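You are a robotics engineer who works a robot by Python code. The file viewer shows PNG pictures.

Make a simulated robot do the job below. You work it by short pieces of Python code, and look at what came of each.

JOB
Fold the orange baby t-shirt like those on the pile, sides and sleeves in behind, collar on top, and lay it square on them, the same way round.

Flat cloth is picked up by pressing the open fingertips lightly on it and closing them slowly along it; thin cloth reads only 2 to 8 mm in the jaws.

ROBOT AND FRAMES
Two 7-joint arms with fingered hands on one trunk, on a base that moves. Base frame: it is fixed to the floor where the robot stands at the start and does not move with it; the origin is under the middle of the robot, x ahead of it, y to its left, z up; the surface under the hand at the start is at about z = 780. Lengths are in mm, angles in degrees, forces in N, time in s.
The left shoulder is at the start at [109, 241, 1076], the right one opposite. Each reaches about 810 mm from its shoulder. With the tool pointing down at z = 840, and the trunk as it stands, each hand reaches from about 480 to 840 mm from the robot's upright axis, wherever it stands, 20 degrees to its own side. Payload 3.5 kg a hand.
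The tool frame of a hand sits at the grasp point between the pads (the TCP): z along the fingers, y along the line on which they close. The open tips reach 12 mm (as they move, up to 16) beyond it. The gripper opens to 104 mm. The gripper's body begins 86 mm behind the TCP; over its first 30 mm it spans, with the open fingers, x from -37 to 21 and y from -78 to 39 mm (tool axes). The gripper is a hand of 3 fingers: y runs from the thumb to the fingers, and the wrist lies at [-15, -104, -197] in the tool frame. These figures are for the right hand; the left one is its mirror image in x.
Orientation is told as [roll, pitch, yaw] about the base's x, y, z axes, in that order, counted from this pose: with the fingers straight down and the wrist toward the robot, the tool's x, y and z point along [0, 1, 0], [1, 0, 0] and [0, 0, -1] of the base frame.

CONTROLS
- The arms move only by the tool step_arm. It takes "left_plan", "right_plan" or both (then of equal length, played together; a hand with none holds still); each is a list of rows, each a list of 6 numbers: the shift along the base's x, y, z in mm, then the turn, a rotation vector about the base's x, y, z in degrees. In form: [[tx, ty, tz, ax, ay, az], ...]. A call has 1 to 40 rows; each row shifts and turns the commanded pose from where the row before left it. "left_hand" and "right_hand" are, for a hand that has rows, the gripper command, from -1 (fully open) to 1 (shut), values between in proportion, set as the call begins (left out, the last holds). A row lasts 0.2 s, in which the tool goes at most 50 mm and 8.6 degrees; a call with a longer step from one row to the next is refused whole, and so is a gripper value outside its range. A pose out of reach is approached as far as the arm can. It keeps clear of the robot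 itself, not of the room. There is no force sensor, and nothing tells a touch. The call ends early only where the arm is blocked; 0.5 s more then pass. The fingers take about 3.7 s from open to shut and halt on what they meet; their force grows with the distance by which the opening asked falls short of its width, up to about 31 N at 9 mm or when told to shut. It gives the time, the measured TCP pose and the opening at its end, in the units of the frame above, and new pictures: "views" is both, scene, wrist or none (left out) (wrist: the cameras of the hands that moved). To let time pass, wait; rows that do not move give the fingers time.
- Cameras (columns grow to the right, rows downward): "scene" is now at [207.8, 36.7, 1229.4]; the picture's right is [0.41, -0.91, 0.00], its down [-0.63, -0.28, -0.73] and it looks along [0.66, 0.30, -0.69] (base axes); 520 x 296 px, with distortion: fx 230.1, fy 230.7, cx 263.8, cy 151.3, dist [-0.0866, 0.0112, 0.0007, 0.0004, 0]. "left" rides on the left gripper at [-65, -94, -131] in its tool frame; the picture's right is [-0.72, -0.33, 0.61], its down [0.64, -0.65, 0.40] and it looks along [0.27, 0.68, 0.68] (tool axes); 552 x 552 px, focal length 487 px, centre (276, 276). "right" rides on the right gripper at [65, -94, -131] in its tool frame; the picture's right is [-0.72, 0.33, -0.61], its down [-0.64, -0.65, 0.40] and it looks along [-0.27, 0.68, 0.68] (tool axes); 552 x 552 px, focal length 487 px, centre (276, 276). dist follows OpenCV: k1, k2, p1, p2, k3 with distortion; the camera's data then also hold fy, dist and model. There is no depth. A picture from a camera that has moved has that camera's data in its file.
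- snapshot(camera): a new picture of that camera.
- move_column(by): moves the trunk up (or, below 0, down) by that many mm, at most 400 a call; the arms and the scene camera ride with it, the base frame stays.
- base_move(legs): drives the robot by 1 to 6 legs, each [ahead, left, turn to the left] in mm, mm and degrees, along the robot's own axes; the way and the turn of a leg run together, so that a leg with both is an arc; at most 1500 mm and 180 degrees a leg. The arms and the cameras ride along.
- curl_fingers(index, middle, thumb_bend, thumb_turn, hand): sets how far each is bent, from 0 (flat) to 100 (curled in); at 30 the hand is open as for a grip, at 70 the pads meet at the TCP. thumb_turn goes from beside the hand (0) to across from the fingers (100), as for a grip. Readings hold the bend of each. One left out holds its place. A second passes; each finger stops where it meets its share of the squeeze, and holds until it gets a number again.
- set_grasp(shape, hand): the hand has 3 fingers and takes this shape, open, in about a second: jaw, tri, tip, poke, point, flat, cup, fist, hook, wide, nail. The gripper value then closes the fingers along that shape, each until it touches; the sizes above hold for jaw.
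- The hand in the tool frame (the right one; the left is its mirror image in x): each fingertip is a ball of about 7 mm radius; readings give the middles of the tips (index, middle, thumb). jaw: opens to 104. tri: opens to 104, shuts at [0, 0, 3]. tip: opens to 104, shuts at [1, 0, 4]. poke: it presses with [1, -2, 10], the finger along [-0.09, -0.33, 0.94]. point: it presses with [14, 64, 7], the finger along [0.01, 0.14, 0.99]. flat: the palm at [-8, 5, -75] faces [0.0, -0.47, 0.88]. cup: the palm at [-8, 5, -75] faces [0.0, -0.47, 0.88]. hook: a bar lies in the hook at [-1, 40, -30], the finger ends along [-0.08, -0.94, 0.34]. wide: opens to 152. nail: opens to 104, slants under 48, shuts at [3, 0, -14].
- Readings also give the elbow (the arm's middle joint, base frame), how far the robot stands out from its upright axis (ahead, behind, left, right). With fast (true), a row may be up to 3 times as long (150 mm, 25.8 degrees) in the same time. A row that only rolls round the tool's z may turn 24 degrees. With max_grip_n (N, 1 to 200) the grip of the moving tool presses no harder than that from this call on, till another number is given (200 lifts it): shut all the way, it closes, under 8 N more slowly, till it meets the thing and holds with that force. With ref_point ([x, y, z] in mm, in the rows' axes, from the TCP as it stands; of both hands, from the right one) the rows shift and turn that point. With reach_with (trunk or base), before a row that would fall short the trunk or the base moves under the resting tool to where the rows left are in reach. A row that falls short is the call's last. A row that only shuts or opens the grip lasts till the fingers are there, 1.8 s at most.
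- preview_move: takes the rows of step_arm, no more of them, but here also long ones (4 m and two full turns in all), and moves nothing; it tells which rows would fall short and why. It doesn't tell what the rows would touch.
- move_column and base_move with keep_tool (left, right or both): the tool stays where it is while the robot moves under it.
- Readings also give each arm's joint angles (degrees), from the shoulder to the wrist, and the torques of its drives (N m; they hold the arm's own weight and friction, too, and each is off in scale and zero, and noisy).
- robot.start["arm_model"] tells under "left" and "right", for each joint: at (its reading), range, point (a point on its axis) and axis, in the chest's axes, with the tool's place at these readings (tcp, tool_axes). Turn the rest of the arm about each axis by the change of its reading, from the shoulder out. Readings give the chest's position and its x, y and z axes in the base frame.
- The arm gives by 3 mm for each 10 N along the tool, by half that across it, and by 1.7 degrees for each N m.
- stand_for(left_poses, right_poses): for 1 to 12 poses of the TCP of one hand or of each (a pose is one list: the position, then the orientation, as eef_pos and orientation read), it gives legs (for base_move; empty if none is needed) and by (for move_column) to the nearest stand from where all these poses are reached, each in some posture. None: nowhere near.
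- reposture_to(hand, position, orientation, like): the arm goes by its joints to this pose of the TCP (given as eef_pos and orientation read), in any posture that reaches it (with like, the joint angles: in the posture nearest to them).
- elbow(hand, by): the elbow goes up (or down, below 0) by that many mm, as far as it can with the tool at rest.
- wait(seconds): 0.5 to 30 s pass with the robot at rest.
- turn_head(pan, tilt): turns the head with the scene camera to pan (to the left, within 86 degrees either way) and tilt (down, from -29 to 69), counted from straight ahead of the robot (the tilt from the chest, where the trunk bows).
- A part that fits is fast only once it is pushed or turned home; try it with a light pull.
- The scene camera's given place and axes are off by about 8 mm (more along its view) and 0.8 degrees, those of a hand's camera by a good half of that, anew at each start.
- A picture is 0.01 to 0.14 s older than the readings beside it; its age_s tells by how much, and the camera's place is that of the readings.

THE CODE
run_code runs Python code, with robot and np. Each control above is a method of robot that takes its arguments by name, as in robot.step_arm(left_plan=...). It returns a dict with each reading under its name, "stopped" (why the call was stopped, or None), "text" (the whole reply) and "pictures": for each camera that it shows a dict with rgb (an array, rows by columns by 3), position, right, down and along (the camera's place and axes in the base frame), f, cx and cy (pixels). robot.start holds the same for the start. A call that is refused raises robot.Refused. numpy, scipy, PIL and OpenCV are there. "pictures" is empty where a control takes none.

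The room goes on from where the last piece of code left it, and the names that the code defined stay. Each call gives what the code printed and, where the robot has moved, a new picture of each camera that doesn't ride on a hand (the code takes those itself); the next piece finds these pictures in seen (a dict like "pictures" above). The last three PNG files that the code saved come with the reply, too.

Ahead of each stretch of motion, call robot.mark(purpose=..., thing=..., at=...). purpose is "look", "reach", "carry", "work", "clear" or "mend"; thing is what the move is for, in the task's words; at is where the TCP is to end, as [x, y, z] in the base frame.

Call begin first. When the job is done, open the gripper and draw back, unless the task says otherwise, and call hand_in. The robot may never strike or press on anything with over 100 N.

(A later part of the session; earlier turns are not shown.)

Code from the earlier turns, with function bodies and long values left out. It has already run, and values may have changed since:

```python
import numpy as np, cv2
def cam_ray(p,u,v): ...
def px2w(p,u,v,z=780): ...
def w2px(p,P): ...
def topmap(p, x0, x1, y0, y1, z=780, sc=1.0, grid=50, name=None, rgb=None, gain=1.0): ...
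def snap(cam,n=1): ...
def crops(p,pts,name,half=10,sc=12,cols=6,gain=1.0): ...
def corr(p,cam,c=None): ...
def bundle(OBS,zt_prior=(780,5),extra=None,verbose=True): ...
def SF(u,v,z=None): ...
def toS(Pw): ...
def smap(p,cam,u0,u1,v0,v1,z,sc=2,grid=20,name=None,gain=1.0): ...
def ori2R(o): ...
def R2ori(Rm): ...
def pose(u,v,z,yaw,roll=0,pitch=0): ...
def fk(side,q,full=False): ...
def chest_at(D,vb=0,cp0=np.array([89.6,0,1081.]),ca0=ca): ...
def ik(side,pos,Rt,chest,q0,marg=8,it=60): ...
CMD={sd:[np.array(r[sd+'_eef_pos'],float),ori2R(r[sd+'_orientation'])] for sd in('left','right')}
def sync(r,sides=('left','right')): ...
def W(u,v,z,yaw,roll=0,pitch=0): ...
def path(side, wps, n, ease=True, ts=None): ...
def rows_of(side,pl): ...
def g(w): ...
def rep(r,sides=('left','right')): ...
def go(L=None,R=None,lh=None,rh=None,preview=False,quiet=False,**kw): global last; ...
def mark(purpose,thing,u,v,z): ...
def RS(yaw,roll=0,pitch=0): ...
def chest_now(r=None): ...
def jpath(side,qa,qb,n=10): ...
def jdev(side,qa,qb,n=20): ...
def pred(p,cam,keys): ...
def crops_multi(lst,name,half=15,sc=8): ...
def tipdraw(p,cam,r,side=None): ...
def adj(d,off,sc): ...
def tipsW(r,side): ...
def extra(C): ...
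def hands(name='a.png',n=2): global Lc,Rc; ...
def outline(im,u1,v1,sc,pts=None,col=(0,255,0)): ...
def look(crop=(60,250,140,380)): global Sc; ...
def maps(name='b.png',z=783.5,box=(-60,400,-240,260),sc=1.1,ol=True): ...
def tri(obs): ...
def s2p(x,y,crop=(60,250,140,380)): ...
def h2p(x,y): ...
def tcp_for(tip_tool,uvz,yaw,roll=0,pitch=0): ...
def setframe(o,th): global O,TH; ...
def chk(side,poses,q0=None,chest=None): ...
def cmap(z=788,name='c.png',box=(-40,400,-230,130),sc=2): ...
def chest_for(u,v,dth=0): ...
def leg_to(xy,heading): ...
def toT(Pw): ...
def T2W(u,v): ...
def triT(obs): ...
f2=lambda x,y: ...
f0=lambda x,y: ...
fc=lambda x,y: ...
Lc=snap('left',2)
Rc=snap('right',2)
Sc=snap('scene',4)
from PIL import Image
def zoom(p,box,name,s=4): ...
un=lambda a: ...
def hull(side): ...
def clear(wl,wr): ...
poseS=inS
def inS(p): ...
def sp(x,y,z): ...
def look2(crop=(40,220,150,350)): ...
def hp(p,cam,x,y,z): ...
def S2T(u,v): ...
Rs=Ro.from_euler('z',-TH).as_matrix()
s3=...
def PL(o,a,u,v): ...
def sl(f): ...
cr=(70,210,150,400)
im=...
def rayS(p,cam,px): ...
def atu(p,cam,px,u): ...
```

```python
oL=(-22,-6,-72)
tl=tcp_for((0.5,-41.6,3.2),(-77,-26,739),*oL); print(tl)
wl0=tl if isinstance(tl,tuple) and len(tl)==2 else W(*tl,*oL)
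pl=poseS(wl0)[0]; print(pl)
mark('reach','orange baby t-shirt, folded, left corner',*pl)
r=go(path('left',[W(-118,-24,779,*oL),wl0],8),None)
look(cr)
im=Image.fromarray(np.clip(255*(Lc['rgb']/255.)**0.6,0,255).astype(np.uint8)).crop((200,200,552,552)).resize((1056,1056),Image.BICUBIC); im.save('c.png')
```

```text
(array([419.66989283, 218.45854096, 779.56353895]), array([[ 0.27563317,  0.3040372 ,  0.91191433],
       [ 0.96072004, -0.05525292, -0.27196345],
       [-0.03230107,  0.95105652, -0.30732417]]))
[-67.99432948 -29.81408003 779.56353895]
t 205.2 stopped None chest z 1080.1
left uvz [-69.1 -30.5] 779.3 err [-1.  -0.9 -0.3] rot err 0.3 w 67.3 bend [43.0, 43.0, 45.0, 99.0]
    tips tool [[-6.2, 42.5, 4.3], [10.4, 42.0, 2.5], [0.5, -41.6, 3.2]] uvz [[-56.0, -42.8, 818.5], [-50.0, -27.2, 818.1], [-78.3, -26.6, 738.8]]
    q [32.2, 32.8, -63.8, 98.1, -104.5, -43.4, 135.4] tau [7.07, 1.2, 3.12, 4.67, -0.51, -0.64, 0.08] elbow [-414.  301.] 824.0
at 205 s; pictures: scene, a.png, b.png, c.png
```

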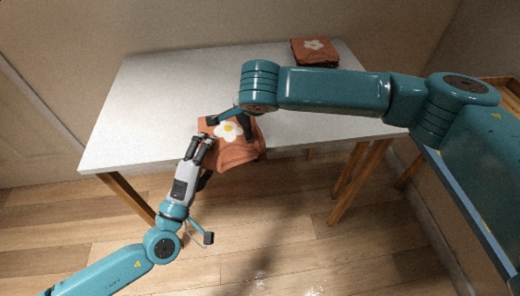

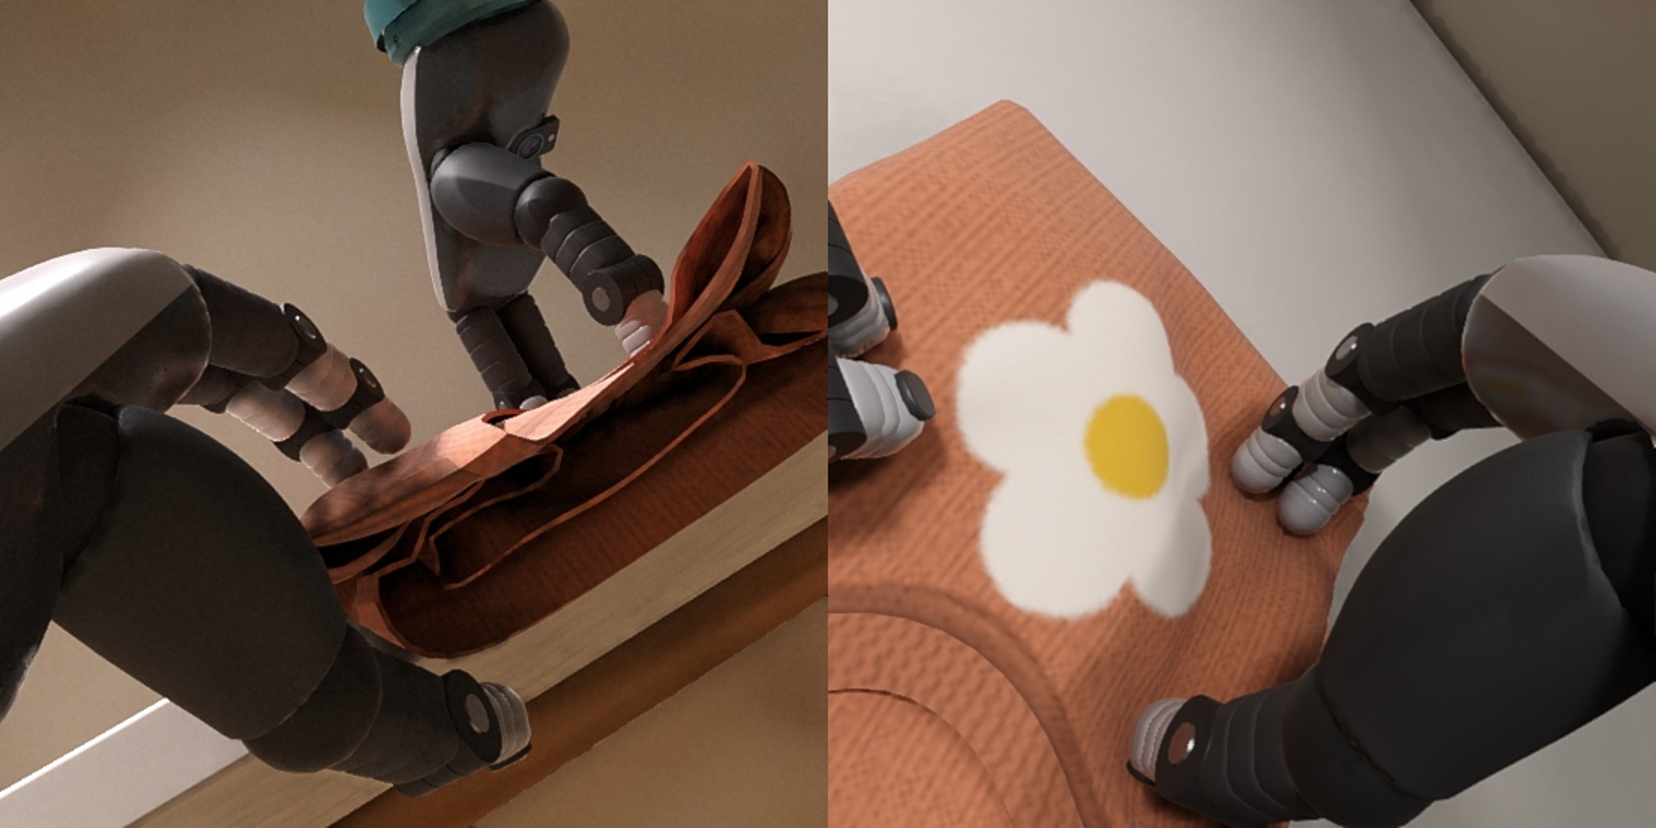

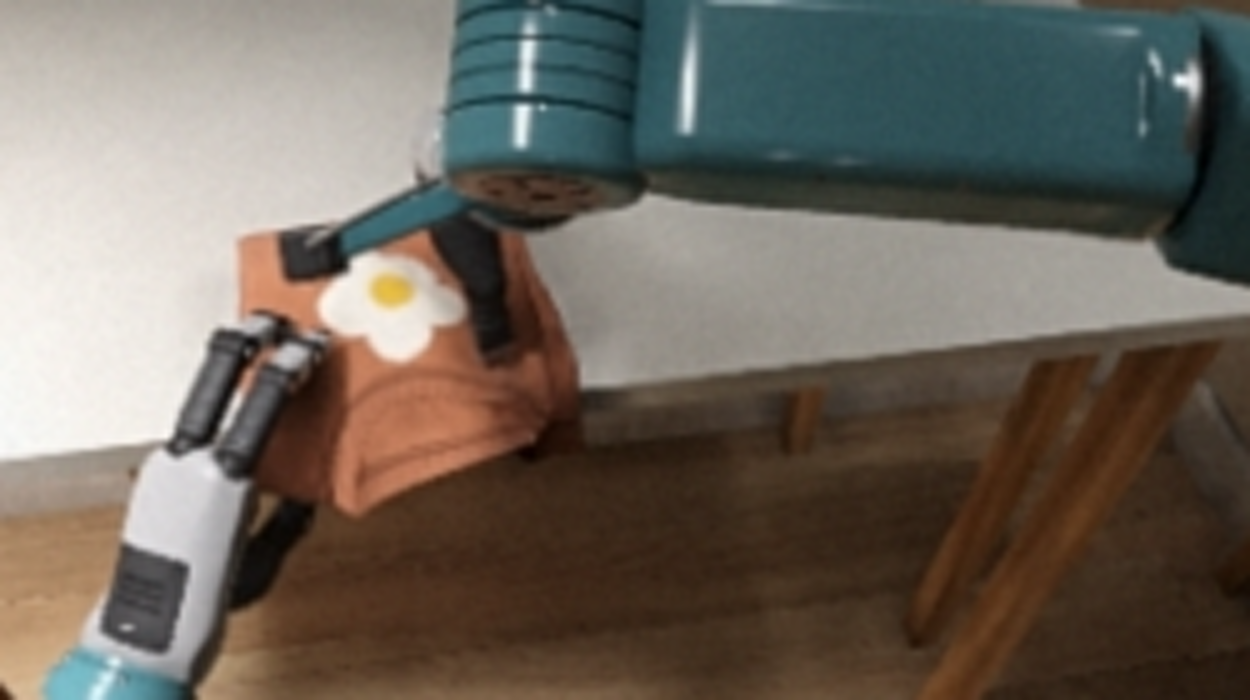

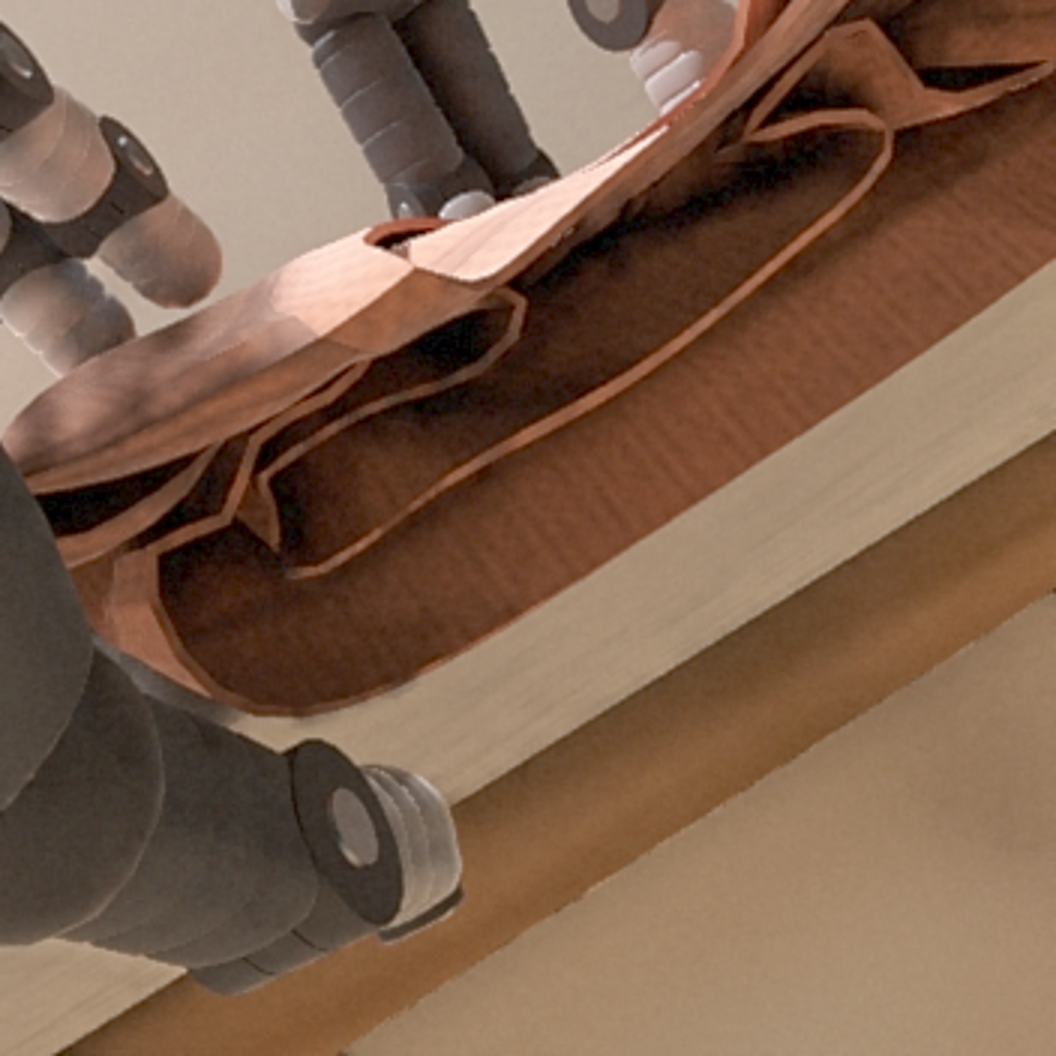

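```python
for nm,x,y in [('hem',290,715),('hem',450,660),('hem',600,567),('hem',900,365),('tube',155,555),('inner hem',600,395),('tbl bottom edge',380,700),('tbl bottom edge',220,722)]:
    print(nm,[atu(Lc,'left',(200+x/3,200+y/3),u) for u in (-73,-82,-95,-105)])
print('table top',atu(Lc,'left',h2p(80,745),-73),'bottom',atu(Lc,'left',h2p(150,790),-73))
```

```text
hem [array([-73. , -25.4, 754.4]), array([-82. , -25.1, 753.2]), array([-95. , -24.6, 751.4]), array([-105. ,  -24.3,  750. ])]
hem [array([-73. , -43.9, 750.5]), array([-82. , -42.6, 749.5]), array([-95. , -40.7, 748. ]), array([-105. ,  -39.3,  746.9])]
hem [array([-73. , -64.2, 750.7]), array([-82. , -61.8, 749.6]), array([-95. , -58.4, 748.2]), array([-105. ,  -55.7,  747. ])]
hem [array([ -73. , -108.6,  752.5]), array([ -82. , -103.8,  751.4]), array([-95. , -97. , 749.8]), array([-105. ,  -91.7,  748.5])]
tube [array([-73. , -20.8, 777.7]), array([-82. , -20.7, 775.3]), array([-95. , -20.6, 771.7]), array([-105. ,  -20.6,  768.9])]
inner hem [array([-73. , -76.2, 767.5]), array([-82. , -73.2, 765.6]), array([-95. , -68.9, 762.8]), array([-105. ,  -65.5,  760.7])]
tbl bottom edge [array([-73. , -34.8, 750.8]), array([-82. , -34. , 749.7]), array([-95. , -32.9, 748.2]), array([-105. ,  -32. ,  747.1])]
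tbl bottom edge [array([-73. , -18.3, 757.6]), array([-82. , -18.4, 756.2]), array([-95. , -18.5, 754.2]), array([-105. ,  -18.5,  752.6])]
table top [-73.   53.1 778.5] bottom [-73.   42.4 762.5]
at 205 s; pictures: none, as the robot has not moved
```

```python
def scoop(ori,v,w0,keys,n,xoff):
    ks=[k for k,_,_ in keys]; out=[]
    for k in range(1,n+1):
        u=np.interp(k,ks,[a for _,a,_ in keys]); z=np.interp(k,ks,[b for _,_,b in keys])
        w=max(w0-5.6*k,5); out.append(tcp_for((xoff,-(w/2+8),3.2),(u,v,z),*ori))
    return out
Lp=scoop(oL,-27,67,[(0,-77,739),(2,-80,746),(4,-86,755),(6,-91,764),(8,-89,773),(10,-85,781),(12,-83,786),(13,-83,786)],13,0.5)
print([np.round(poseS(w)[0]).tolist() for w in Lp]); print(type(path('left',[Lp[0]],2)),type(path('left',[Lp[0]],2)[0]))
```

```text
[[-70.0, -30.0, 780.0], [-73.0, -30.0, 781.0], [-76.0, -30.0, 783.0], [-80.0, -30.0, 785.0], [-84.0, -29.0, 787.0], [-87.0, -29.0, 788.0], [-87.0, -29.0, 790.0], [-86.0, -28.0, 792.0], [-85.0, -28.0, 794.0], [-84.0, -28.0, 795.0], [-84.0, -27.0, 795.0], [-83.0, -27.0, 797.0], [-83.0, -27.0, 797.0]]
<class 'list'> <class 'tuple'>
at 205 s; pictures: none, as the robot has not moved
```

```python
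r=go(Lp,None,lh=1.0,max_grip_n=14)
look(cr)
im=Image.fromarray(np.clip(255*(Lc['rgb']/255.)**0.6,0,255).astype(np.uint8)).crop((200,200,552,552)).resize((1056,1056),Image.BICUBIC); im.save('c.png')
```

```text
t 208.3 stopped None chest z 1080.1
left uvz [-84.2 -27.8] 796.7 err [-1.1 -0.9 -0.3] rot err 0.3 w 0.0 bend [69.0, 70.0, 70.0, 100.0]
    tips tool [[-7.0, 4.7, 4.3], [11.0, 2.8, 6.5], [0.3, -14.1, 3.7]] uvz [[-82.5, -36.5, 800.1], [-72.9, -21.3, 797.0], [-85.1, -27.6, 782.1]]
    q [29.9, 35.0, -62.3, 104.5, -101.5, -42.2, 130.5] tau [6.59, 2.62, 3.1, 4.28, -0.5, -0.54, 0.04] elbow [-425.  311.] 826.0
at 208 s; pictures: scene, a.png, b.png, c.png
```

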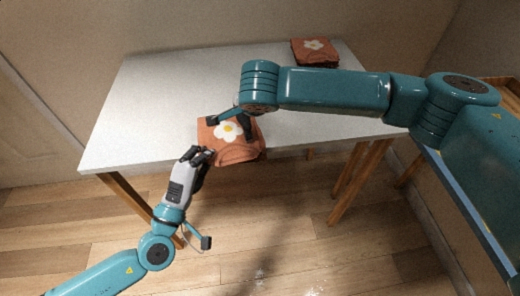

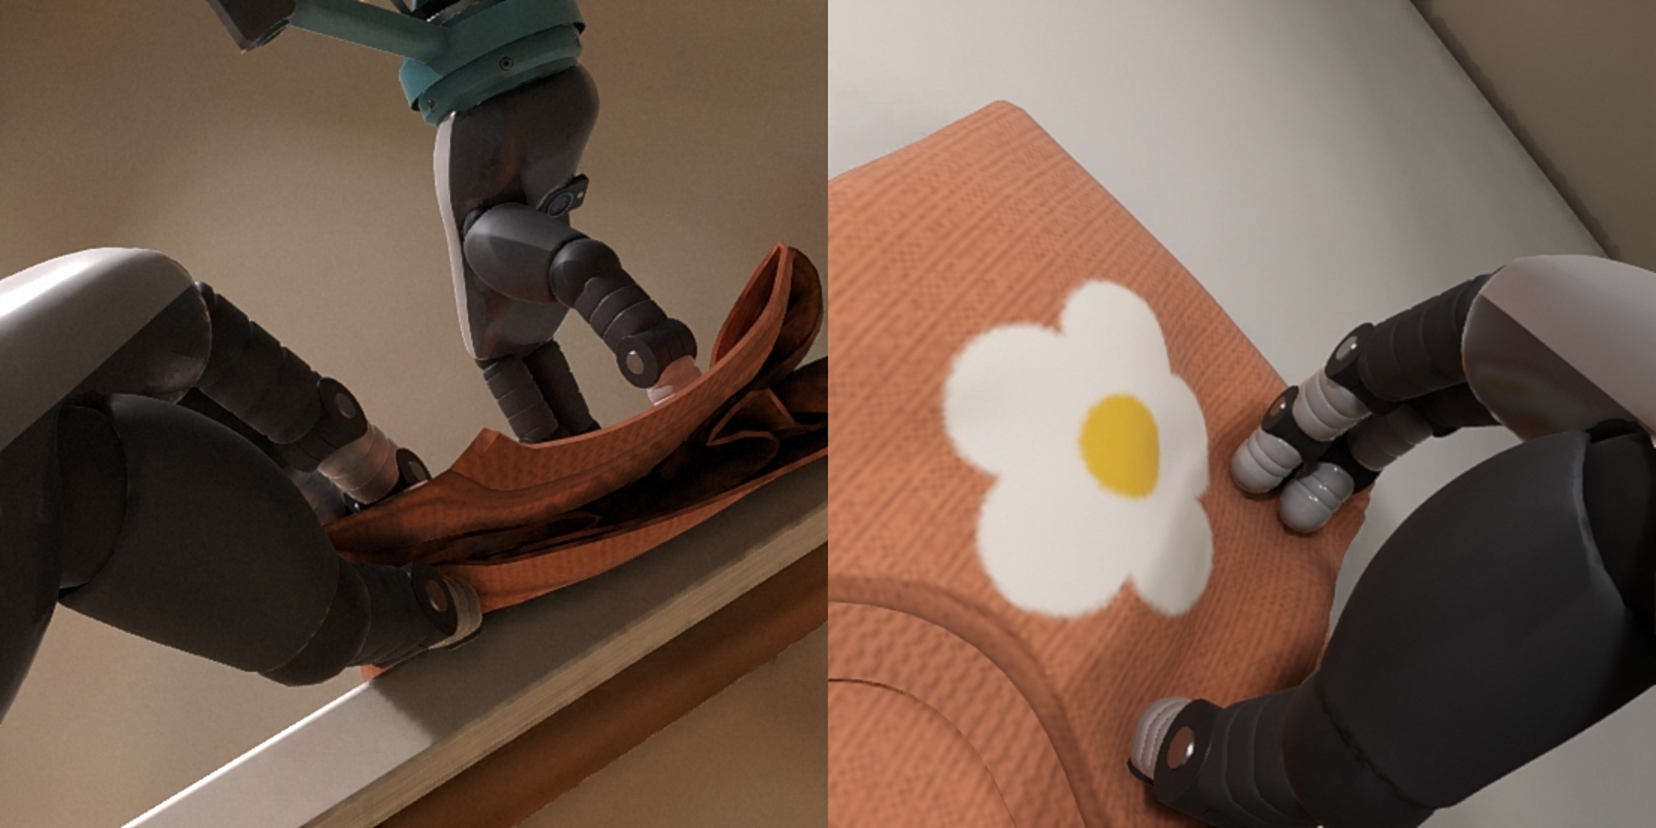

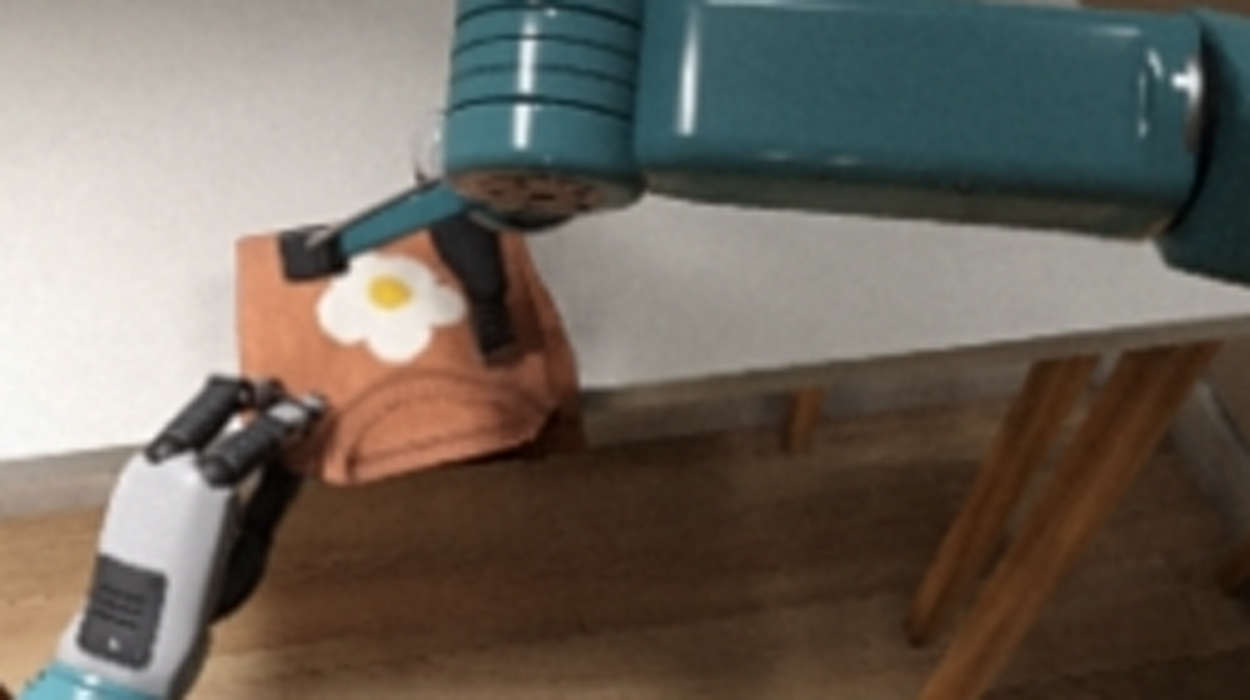

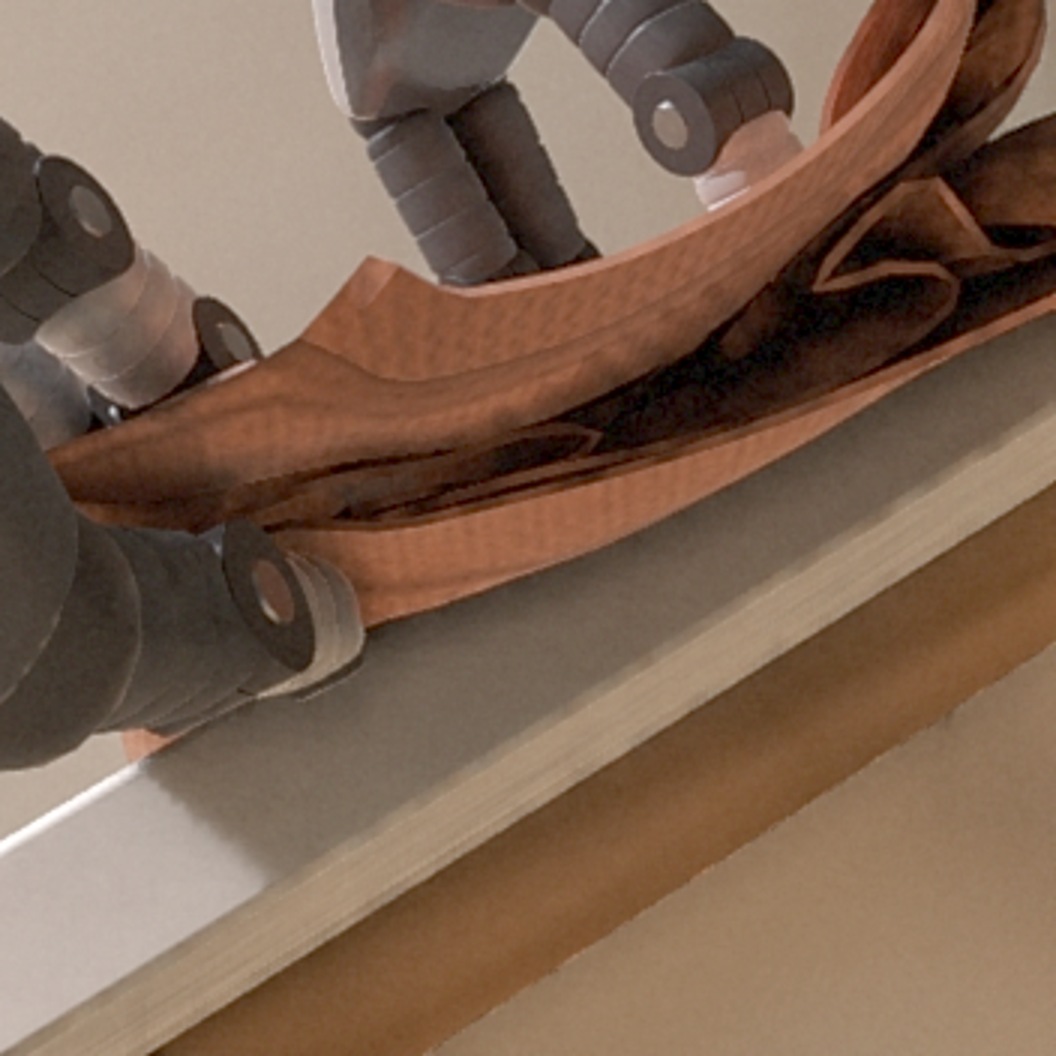

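```python
oR=(18,6,-72)
Rp=path('right',[W(-24,-120,848,8,0,-6),W(-80,-138,876,14,4,-32),W(-142,-150,845,18,6,-58),W(-152,-150,784,*oR)],18)
print([clear(CMD['left'],w)[0] for w in Rp])
for w in Rp:
    p_,R_=poseS(w); print(np.round(p_),np.round(p_+R_@np.array([0,-43,3])),np.round(p_+R_@np.array([0,43,3])))
t=go(None,Rp,rh=g(72),preview=True)
```

```text
[64, 74, 85, 94, 101, 106, 107, 108, 108, 108, 110, 112, 114, 109, 102, 98, 96, 96]
[ -20. -118.  811.] [ -63. -123.  807.] [  23. -113.  809.]
[ -21. -118.  823.] [ -63. -124.  819.] [  22. -113.  822.]
[ -22. -119.  837.] [ -64. -125.  831.] [  21. -113.  837.]
[ -24. -120.  848.] [ -66. -126.  841.] [  19. -114.  850.]
[ -30. -122.  857.] [ -71. -129.  845.] [  13. -115.  862.]
[ -41. -126.  865.] [ -81. -134.  850.] [   0. -118.  875.]
[ -57. -131.  872.] [ -94. -139.  852.] [ -17. -123.  886.]
[ -74. -136.  876.] [-109. -144.  852.] [ -36. -127.  894.]
[ -89. -140.  875.] [-121. -148.  848.] [ -54. -131.  898.]
[-107. -144.  870.] [-136. -152.  839.] [ -75. -135.  897.]
[-124. -147.  862.] [-150. -155.  828.] [ -95. -138.  892.]
[-137. -150.  852.] [-159. -156.  815.] [-111. -141.  885.]
[-143. -150.  842.] [-162. -156.  804.] [-120. -142.  877.]
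[-147. -150.  830.] [-163. -155.  790.] [-126. -143.  867.]
[-150. -150.  816.] [-164. -154.  776.] [-130. -143.  854.]
[-151. -150.  803.] [-164. -154.  762.] [-134. -144.  842.]
[-152. -150.  792.] [-163. -153.  751.] [-136. -144.  832.]
[-152. -150.  784.] [-162. -153.  742.] [-137. -145.  824.]
right_plan 18 max step 19.2 6.7
every row is in reach
right fingertips at the last pose, as now bent (base frame): [[371.0, 96.0, 816.0], [380.0, 82.0, 816.0], [355.0, 80.0, 749.0]]
at 208 s; pictures: scene
```

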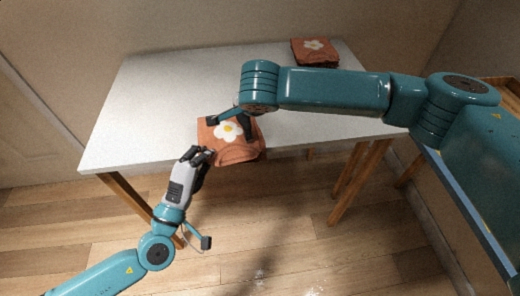

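```python
mark('reach','orange baby t-shirt, folded, right corner',-152,-150,784)
r=go(None,Rp)
look(cr)
im=Image.fromarray(np.clip(255*(Rc['rgb']/255.)**0.6,0,255).astype(np.uint8)).crop((0,200,352,552)).resize((1056,1056),Image.BICUBIC); im.save('c.png')
```

```text
t 212.4 stopped None chest z 1080.9
right uvz [-151.9 -149.9] 783.5 err [ 0.1  0.2 -0.5] rot err 0.3 w 56.2 bend [48.0, 48.0, 48.0, 100.0]
    tips tool [[5.9, 34.1, 4.7], [-10.8, 35.0, 3.8], [0.3, -36.3, 3.2]] uvz [[-140.0, -139.4, 814.6], [-133.8, -155.0, 815.2], [-160.0, -151.7, 748.0]]
    q [57.5, 39.2, -111.4, 111.3, -84.1, -82.1, 122.3] tau [7.58, 2.34, 3.46, 4.95, -0.77, -0.51, 0.06] elbow [-346. -491.] 886.0
at 213 s; pictures: scene, a.png, b.png, c.png
```

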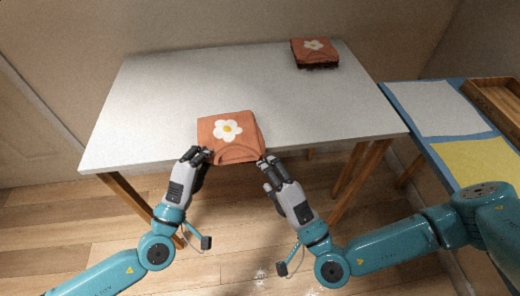

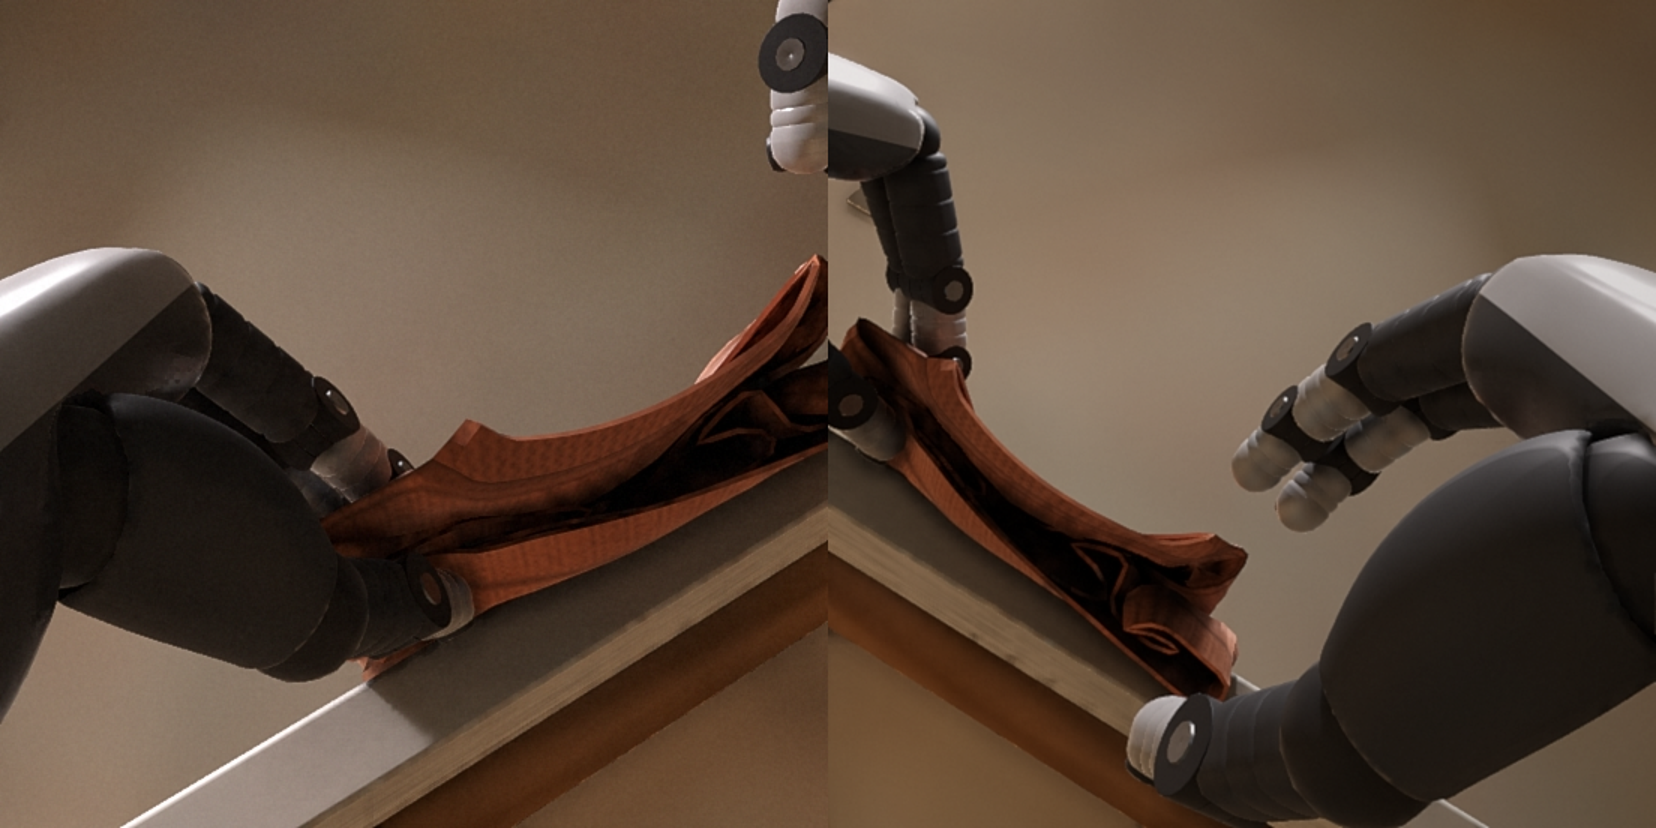

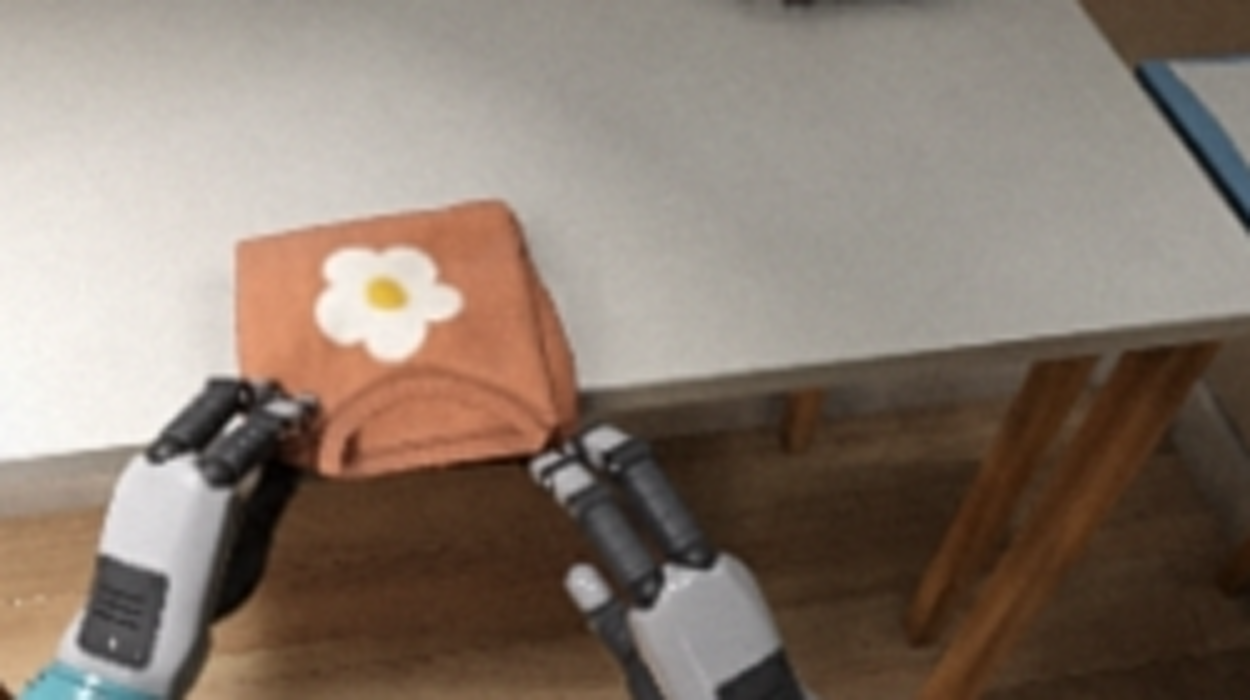

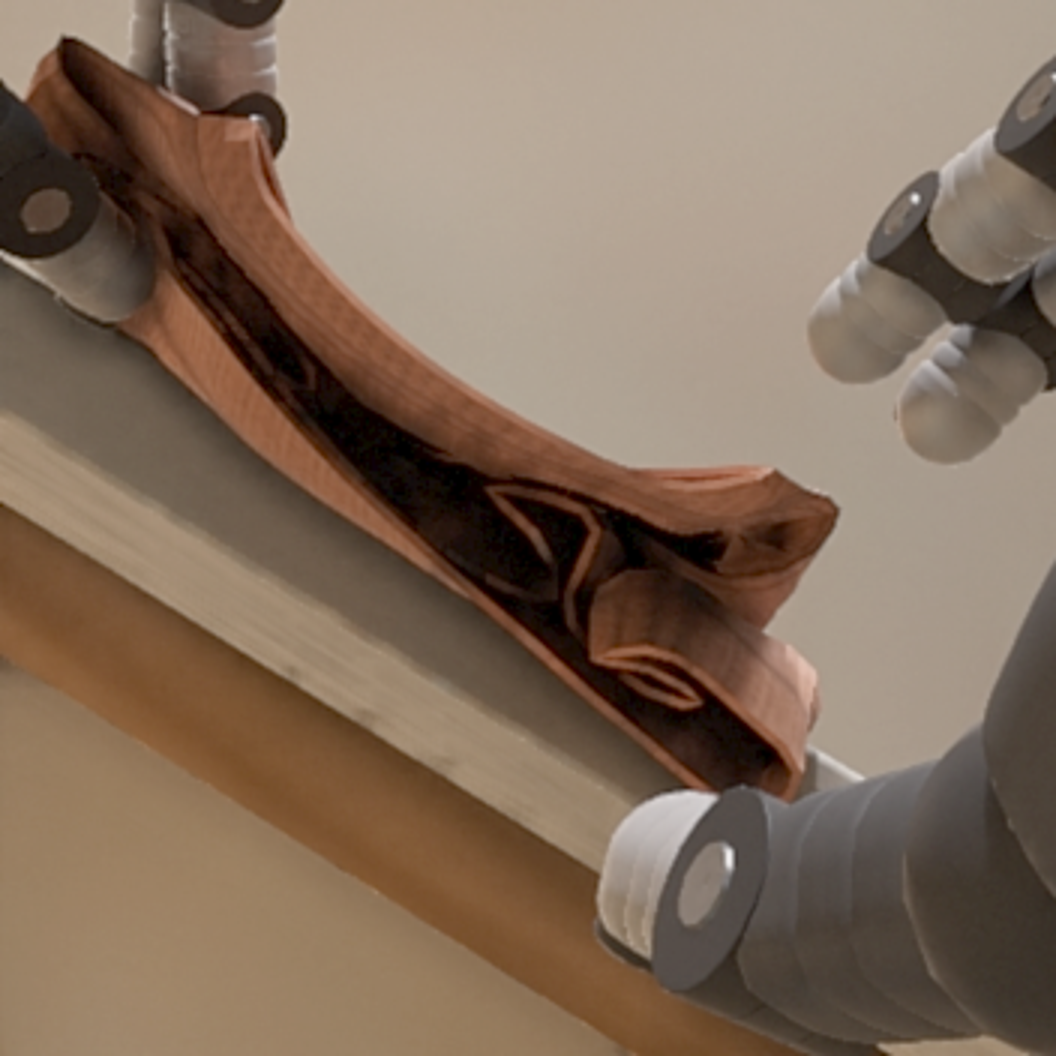

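```python
print('R collar tip',tri([(Lc,'left',h2p(817,256)),(Rc,'right',h2p(1213,535))]))
print('pleat',tri([(Lc,'left',h2p(698,441)),(Rc,'right',h2p(1073,543))]))
print('R shoulder',tri([(Rc,'right',h2p(1247,555)),(Sc,'scene',s3(557,428,cr))]))
for nm,x,y in [('hem',700,790),('hem',550,660),('tube corner',800,780),('flap end',592,657),('tube top',812,680),('shoulder',835,510),('table top',840,768)]:
    print(nm,[atu(Rc,'right',(x/3,200+y/3),u) for u in (-73,-90,-105)])
im=smap(Sc,'scene',-180,140,-220,120,800,3,name='c.png')
```

```text
R collar tip (array([-118.2, -138.7,  801.1]), [0.5, 0.5])
pleat (array([ -89.9, -101.6,  784.7]), [0.5, 0.5])
R shoulder (array([-110.1, -147.7,  803.8]), [2.1, 2.1])
hem [array([ -73. , -152.9,  764.9]), array([ -90. , -152.5,  763.4]), array([-105. , -152.1,  762.1])]
hem [array([ -73. , -122.2,  769.8]), array([ -90. , -123.9,  768. ]), array([-105. , -125.4,  766.3])]
tube corner [array([ -73. , -165.9,  773.9]), array([ -90. , -164.5,  771.7]), array([-105. , -163.4,  769.9])]
flap end [array([ -73. , -127.7,  773.5]), array([ -90. , -129. ,  771.4]), array([-105. , -130.1,  769.5])]
tube top [array([ -73. , -160.2,  788.1]), array([ -90. , -159.2,  785. ]), array([-105. , -158.4,  782.2])]
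shoulder [array([ -73. , -150. ,  814.5]), array([ -90. , -149.8,  809.6]), array([-105. , -149.6,  805.2])]
table top [array([ -73. , -170.6,  778.6]), array([ -90. , -168.9,  776.1]), array([-105. , -167.4,  774. ])]
at 213 s; pictures: c.png
```

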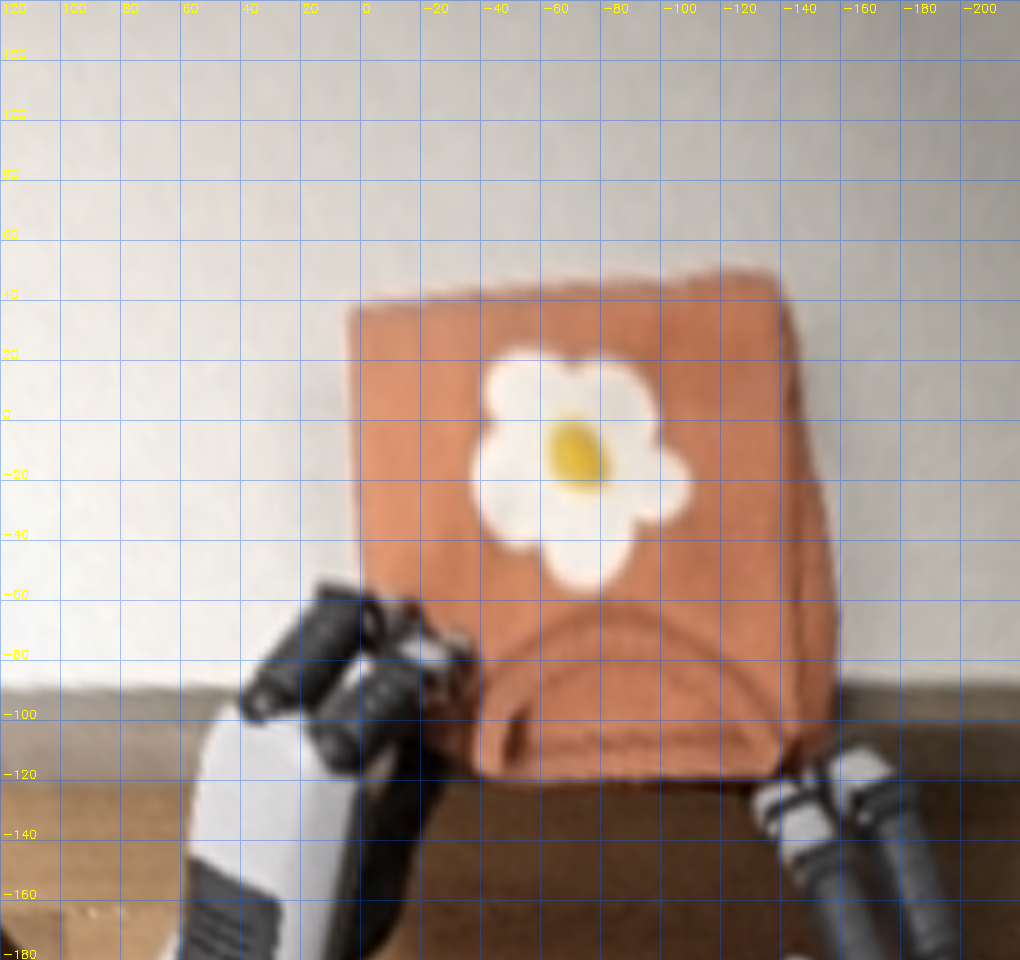

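```python
wr0=tcp_for((0.3,-41.5,3.2),(-86,-135,750),*oR); pr=poseS(wr0)[0]; print(pr)
mark('reach','orange baby t-shirt, folded, right corner',*pr)
r=go(None,path('right',[W(-125,-143,790,*oR),wr0],8),rh=g(68))
look(cr)
```

```text
[ -76.45810249 -132.56506496  790.44259244]
t 214.7 stopped None chest z 1081.0
right uvz [ -76.  -132.8] 790.1 err [ 0.5 -0.1 -0.3] rot err 0.2 w 68.4 bend [44.0, 44.0, 44.0, 99.0]
    tips tool [[6.2, 41.5, 4.1], [-10.9, 40.4, 4.4], [0.8, -40.7, 3.3]] uvz [[-62.6, -121.6, 828.5], [-55.8, -137.2, 826.7], [-85.6, -134.6, 750.4]]
    q [63.0, 34.4, -106.4, 101.6, -77.4, -74.7, 127.9] tau [9.2, 0.18, 5.12, 4.28, -0.56, -0.53, 0.0] elbow [-316. -470.] 895.0
at 215 s; pictures: scene, a.png, b.png
```

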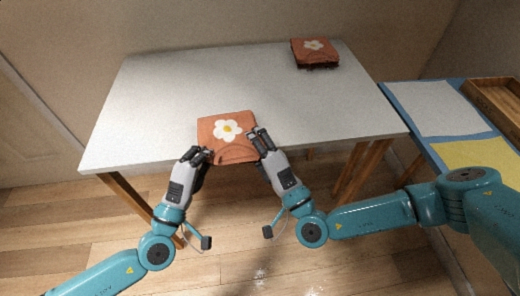

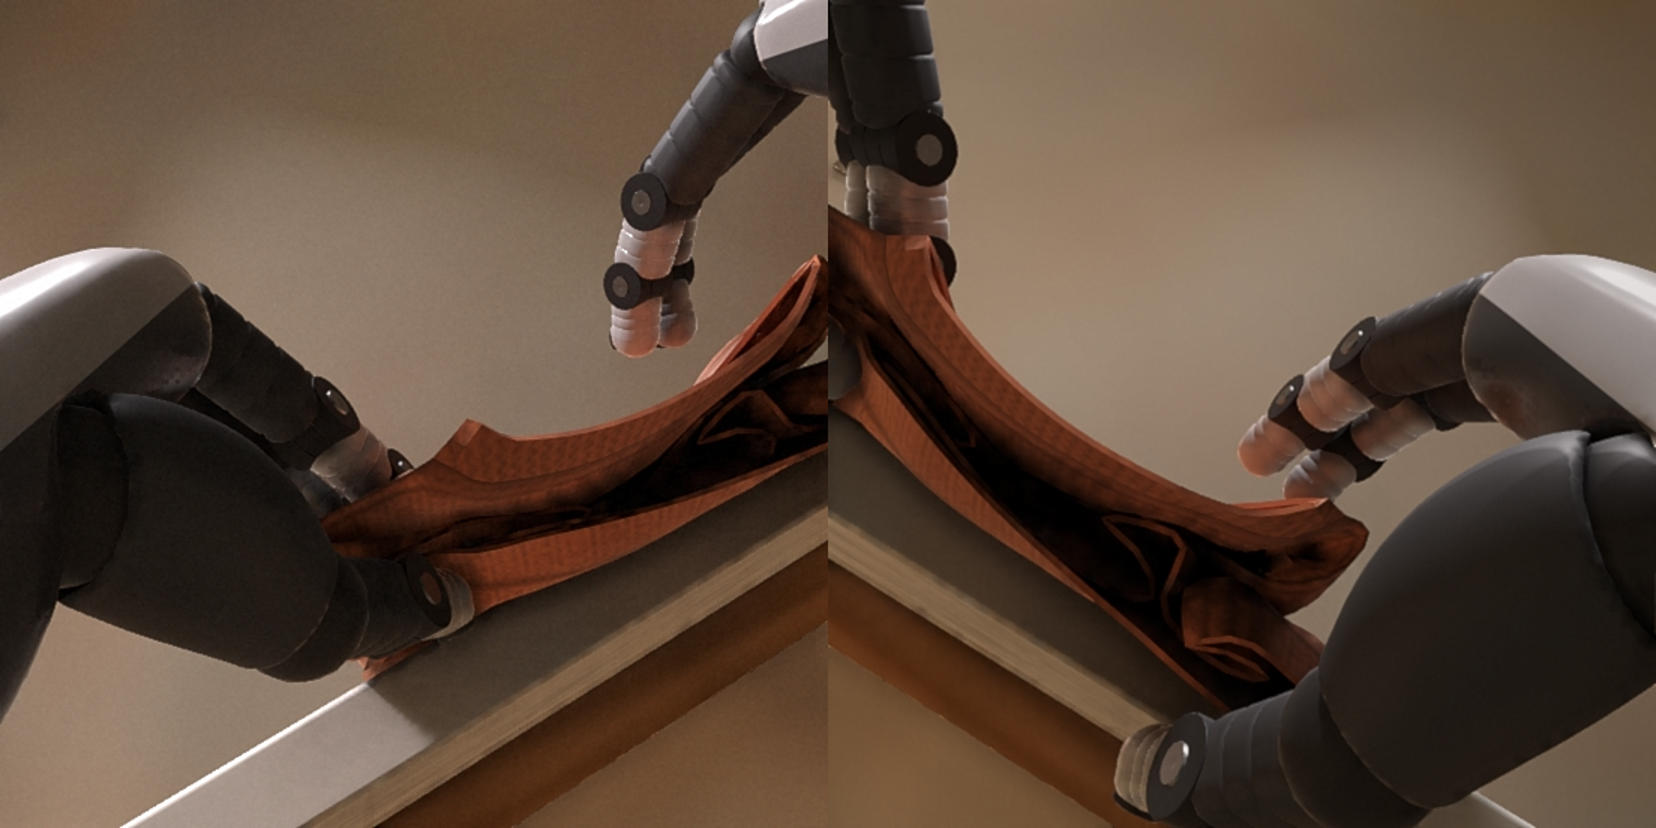

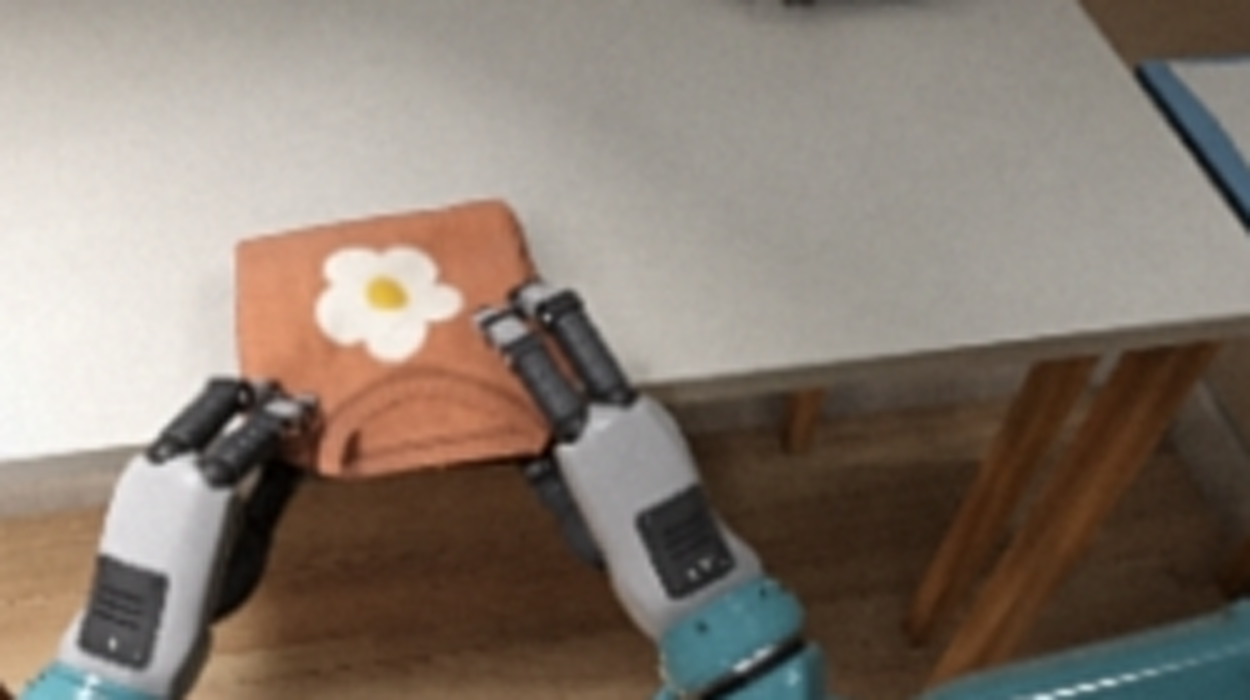

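```python
Rp=scoop(oR,-135,68,[(0,-86,750),(4,-91,762),(8,-88,775),(12,-84.5,786),(13,-84.5,786)],13,0.5)
print([np.round(poseS(w)[0]).tolist() for w in Rp])
r=go(None,Rp,rh=1.0,max_grip_n=14)
look(cr)
im=smap(Sc,'scene',-180,140,-220,120,800,3,name='c.png')
rep(r); Sgrip=Sc
```

```text
[[-78.0, -133.0, 791.0], [-80.0, -133.0, 792.0], [-82.0, -134.0, 792.0], [-85.0, -134.0, 792.0], [-85.0, -134.0, 793.0], [-85.0, -134.0, 793.0], [-85.0, -135.0, 794.0], [-85.0, -135.0, 795.0], [-85.0, -135.0, 795.0], [-85.0, -135.0, 795.0], [-85.0, -136.0, 795.0], [-84.0, -136.0, 797.0], [-84.0, -136.0, 797.0]]
t 217.7 stopped None chest z 1081.0
right uvz [ -83.7 -135.9] 796.6 err [ 0.3 -0.1 -0.4] rot err 0.2 w 0.0 bend [70.0, 69.0, 70.0, 100.0]
    tips tool [[7.4, 2.4, 4.0], [-11.6, 5.1, 5.7], [0.0, -15.1, 4.6]] uvz [[-82.5, -127.3, 797.9], [-72.6, -143.8, 799.3], [-84.2, -135.5, 780.8]]
    q [62.9, 35.8, -106.3, 104.4, -77.6, -74.9, 126.3] tau [7.94, 2.08, 5.05, 4.09, -0.5, -0.57, 0.0] elbow [-319. -477.] 897.0
t 217.7 stopped None chest z 1081.0
left uvz [-84.2 -27.8] 796.5 err [-1.1 -0.9 -0.5] rot err 0.3 w 0.0 bend [69.0, 70.0, 70.0, 100.0]
    tips tool [[-3.6, 6.1, 5.3], [11.5, 2.1, 5.9], [0.0, -12.1, 4.4]] uvz [[-79.7, -34.1, 800.8], [-73.3, -20.5, 796.3], [-84.0, -28.4, 783.6]]
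    q [29.9, 34.9, -62.4, 104.2, -101.7, -42.3, 130.7] tau [6.5, 2.05, 2.88, 4.48, -0.46, -0.54, 0.05] elbow [-424.  311.] 827.0
right uvz [ -83.7 -135.9] 796.6 err [ 0.3 -0.1 -0.4] rot err 0.2 w 0.0 bend [70.0, 69.0, 70.0, 100.0]
    tips tool [[7.4, 2.4, 4.0], [-11.6, 5.1, 5.7], [0.0, -15.1, 4.6]] uvz [[-82.5, -127.3, 797.9], [-72.6, -143.8, 799.3], [-84.2, -135.5, 780.8]]
    q [62.9, 35.8, -106.3, 104.4, -77.6, -74.9, 126.3] tau [7.94, 2.08, 5.05, 4.09, -0.5, -0.57, 0.0] elbow [-319. -477.] 897.0
at 218 s; pictures: scene, a.png, b.png, c.png
```

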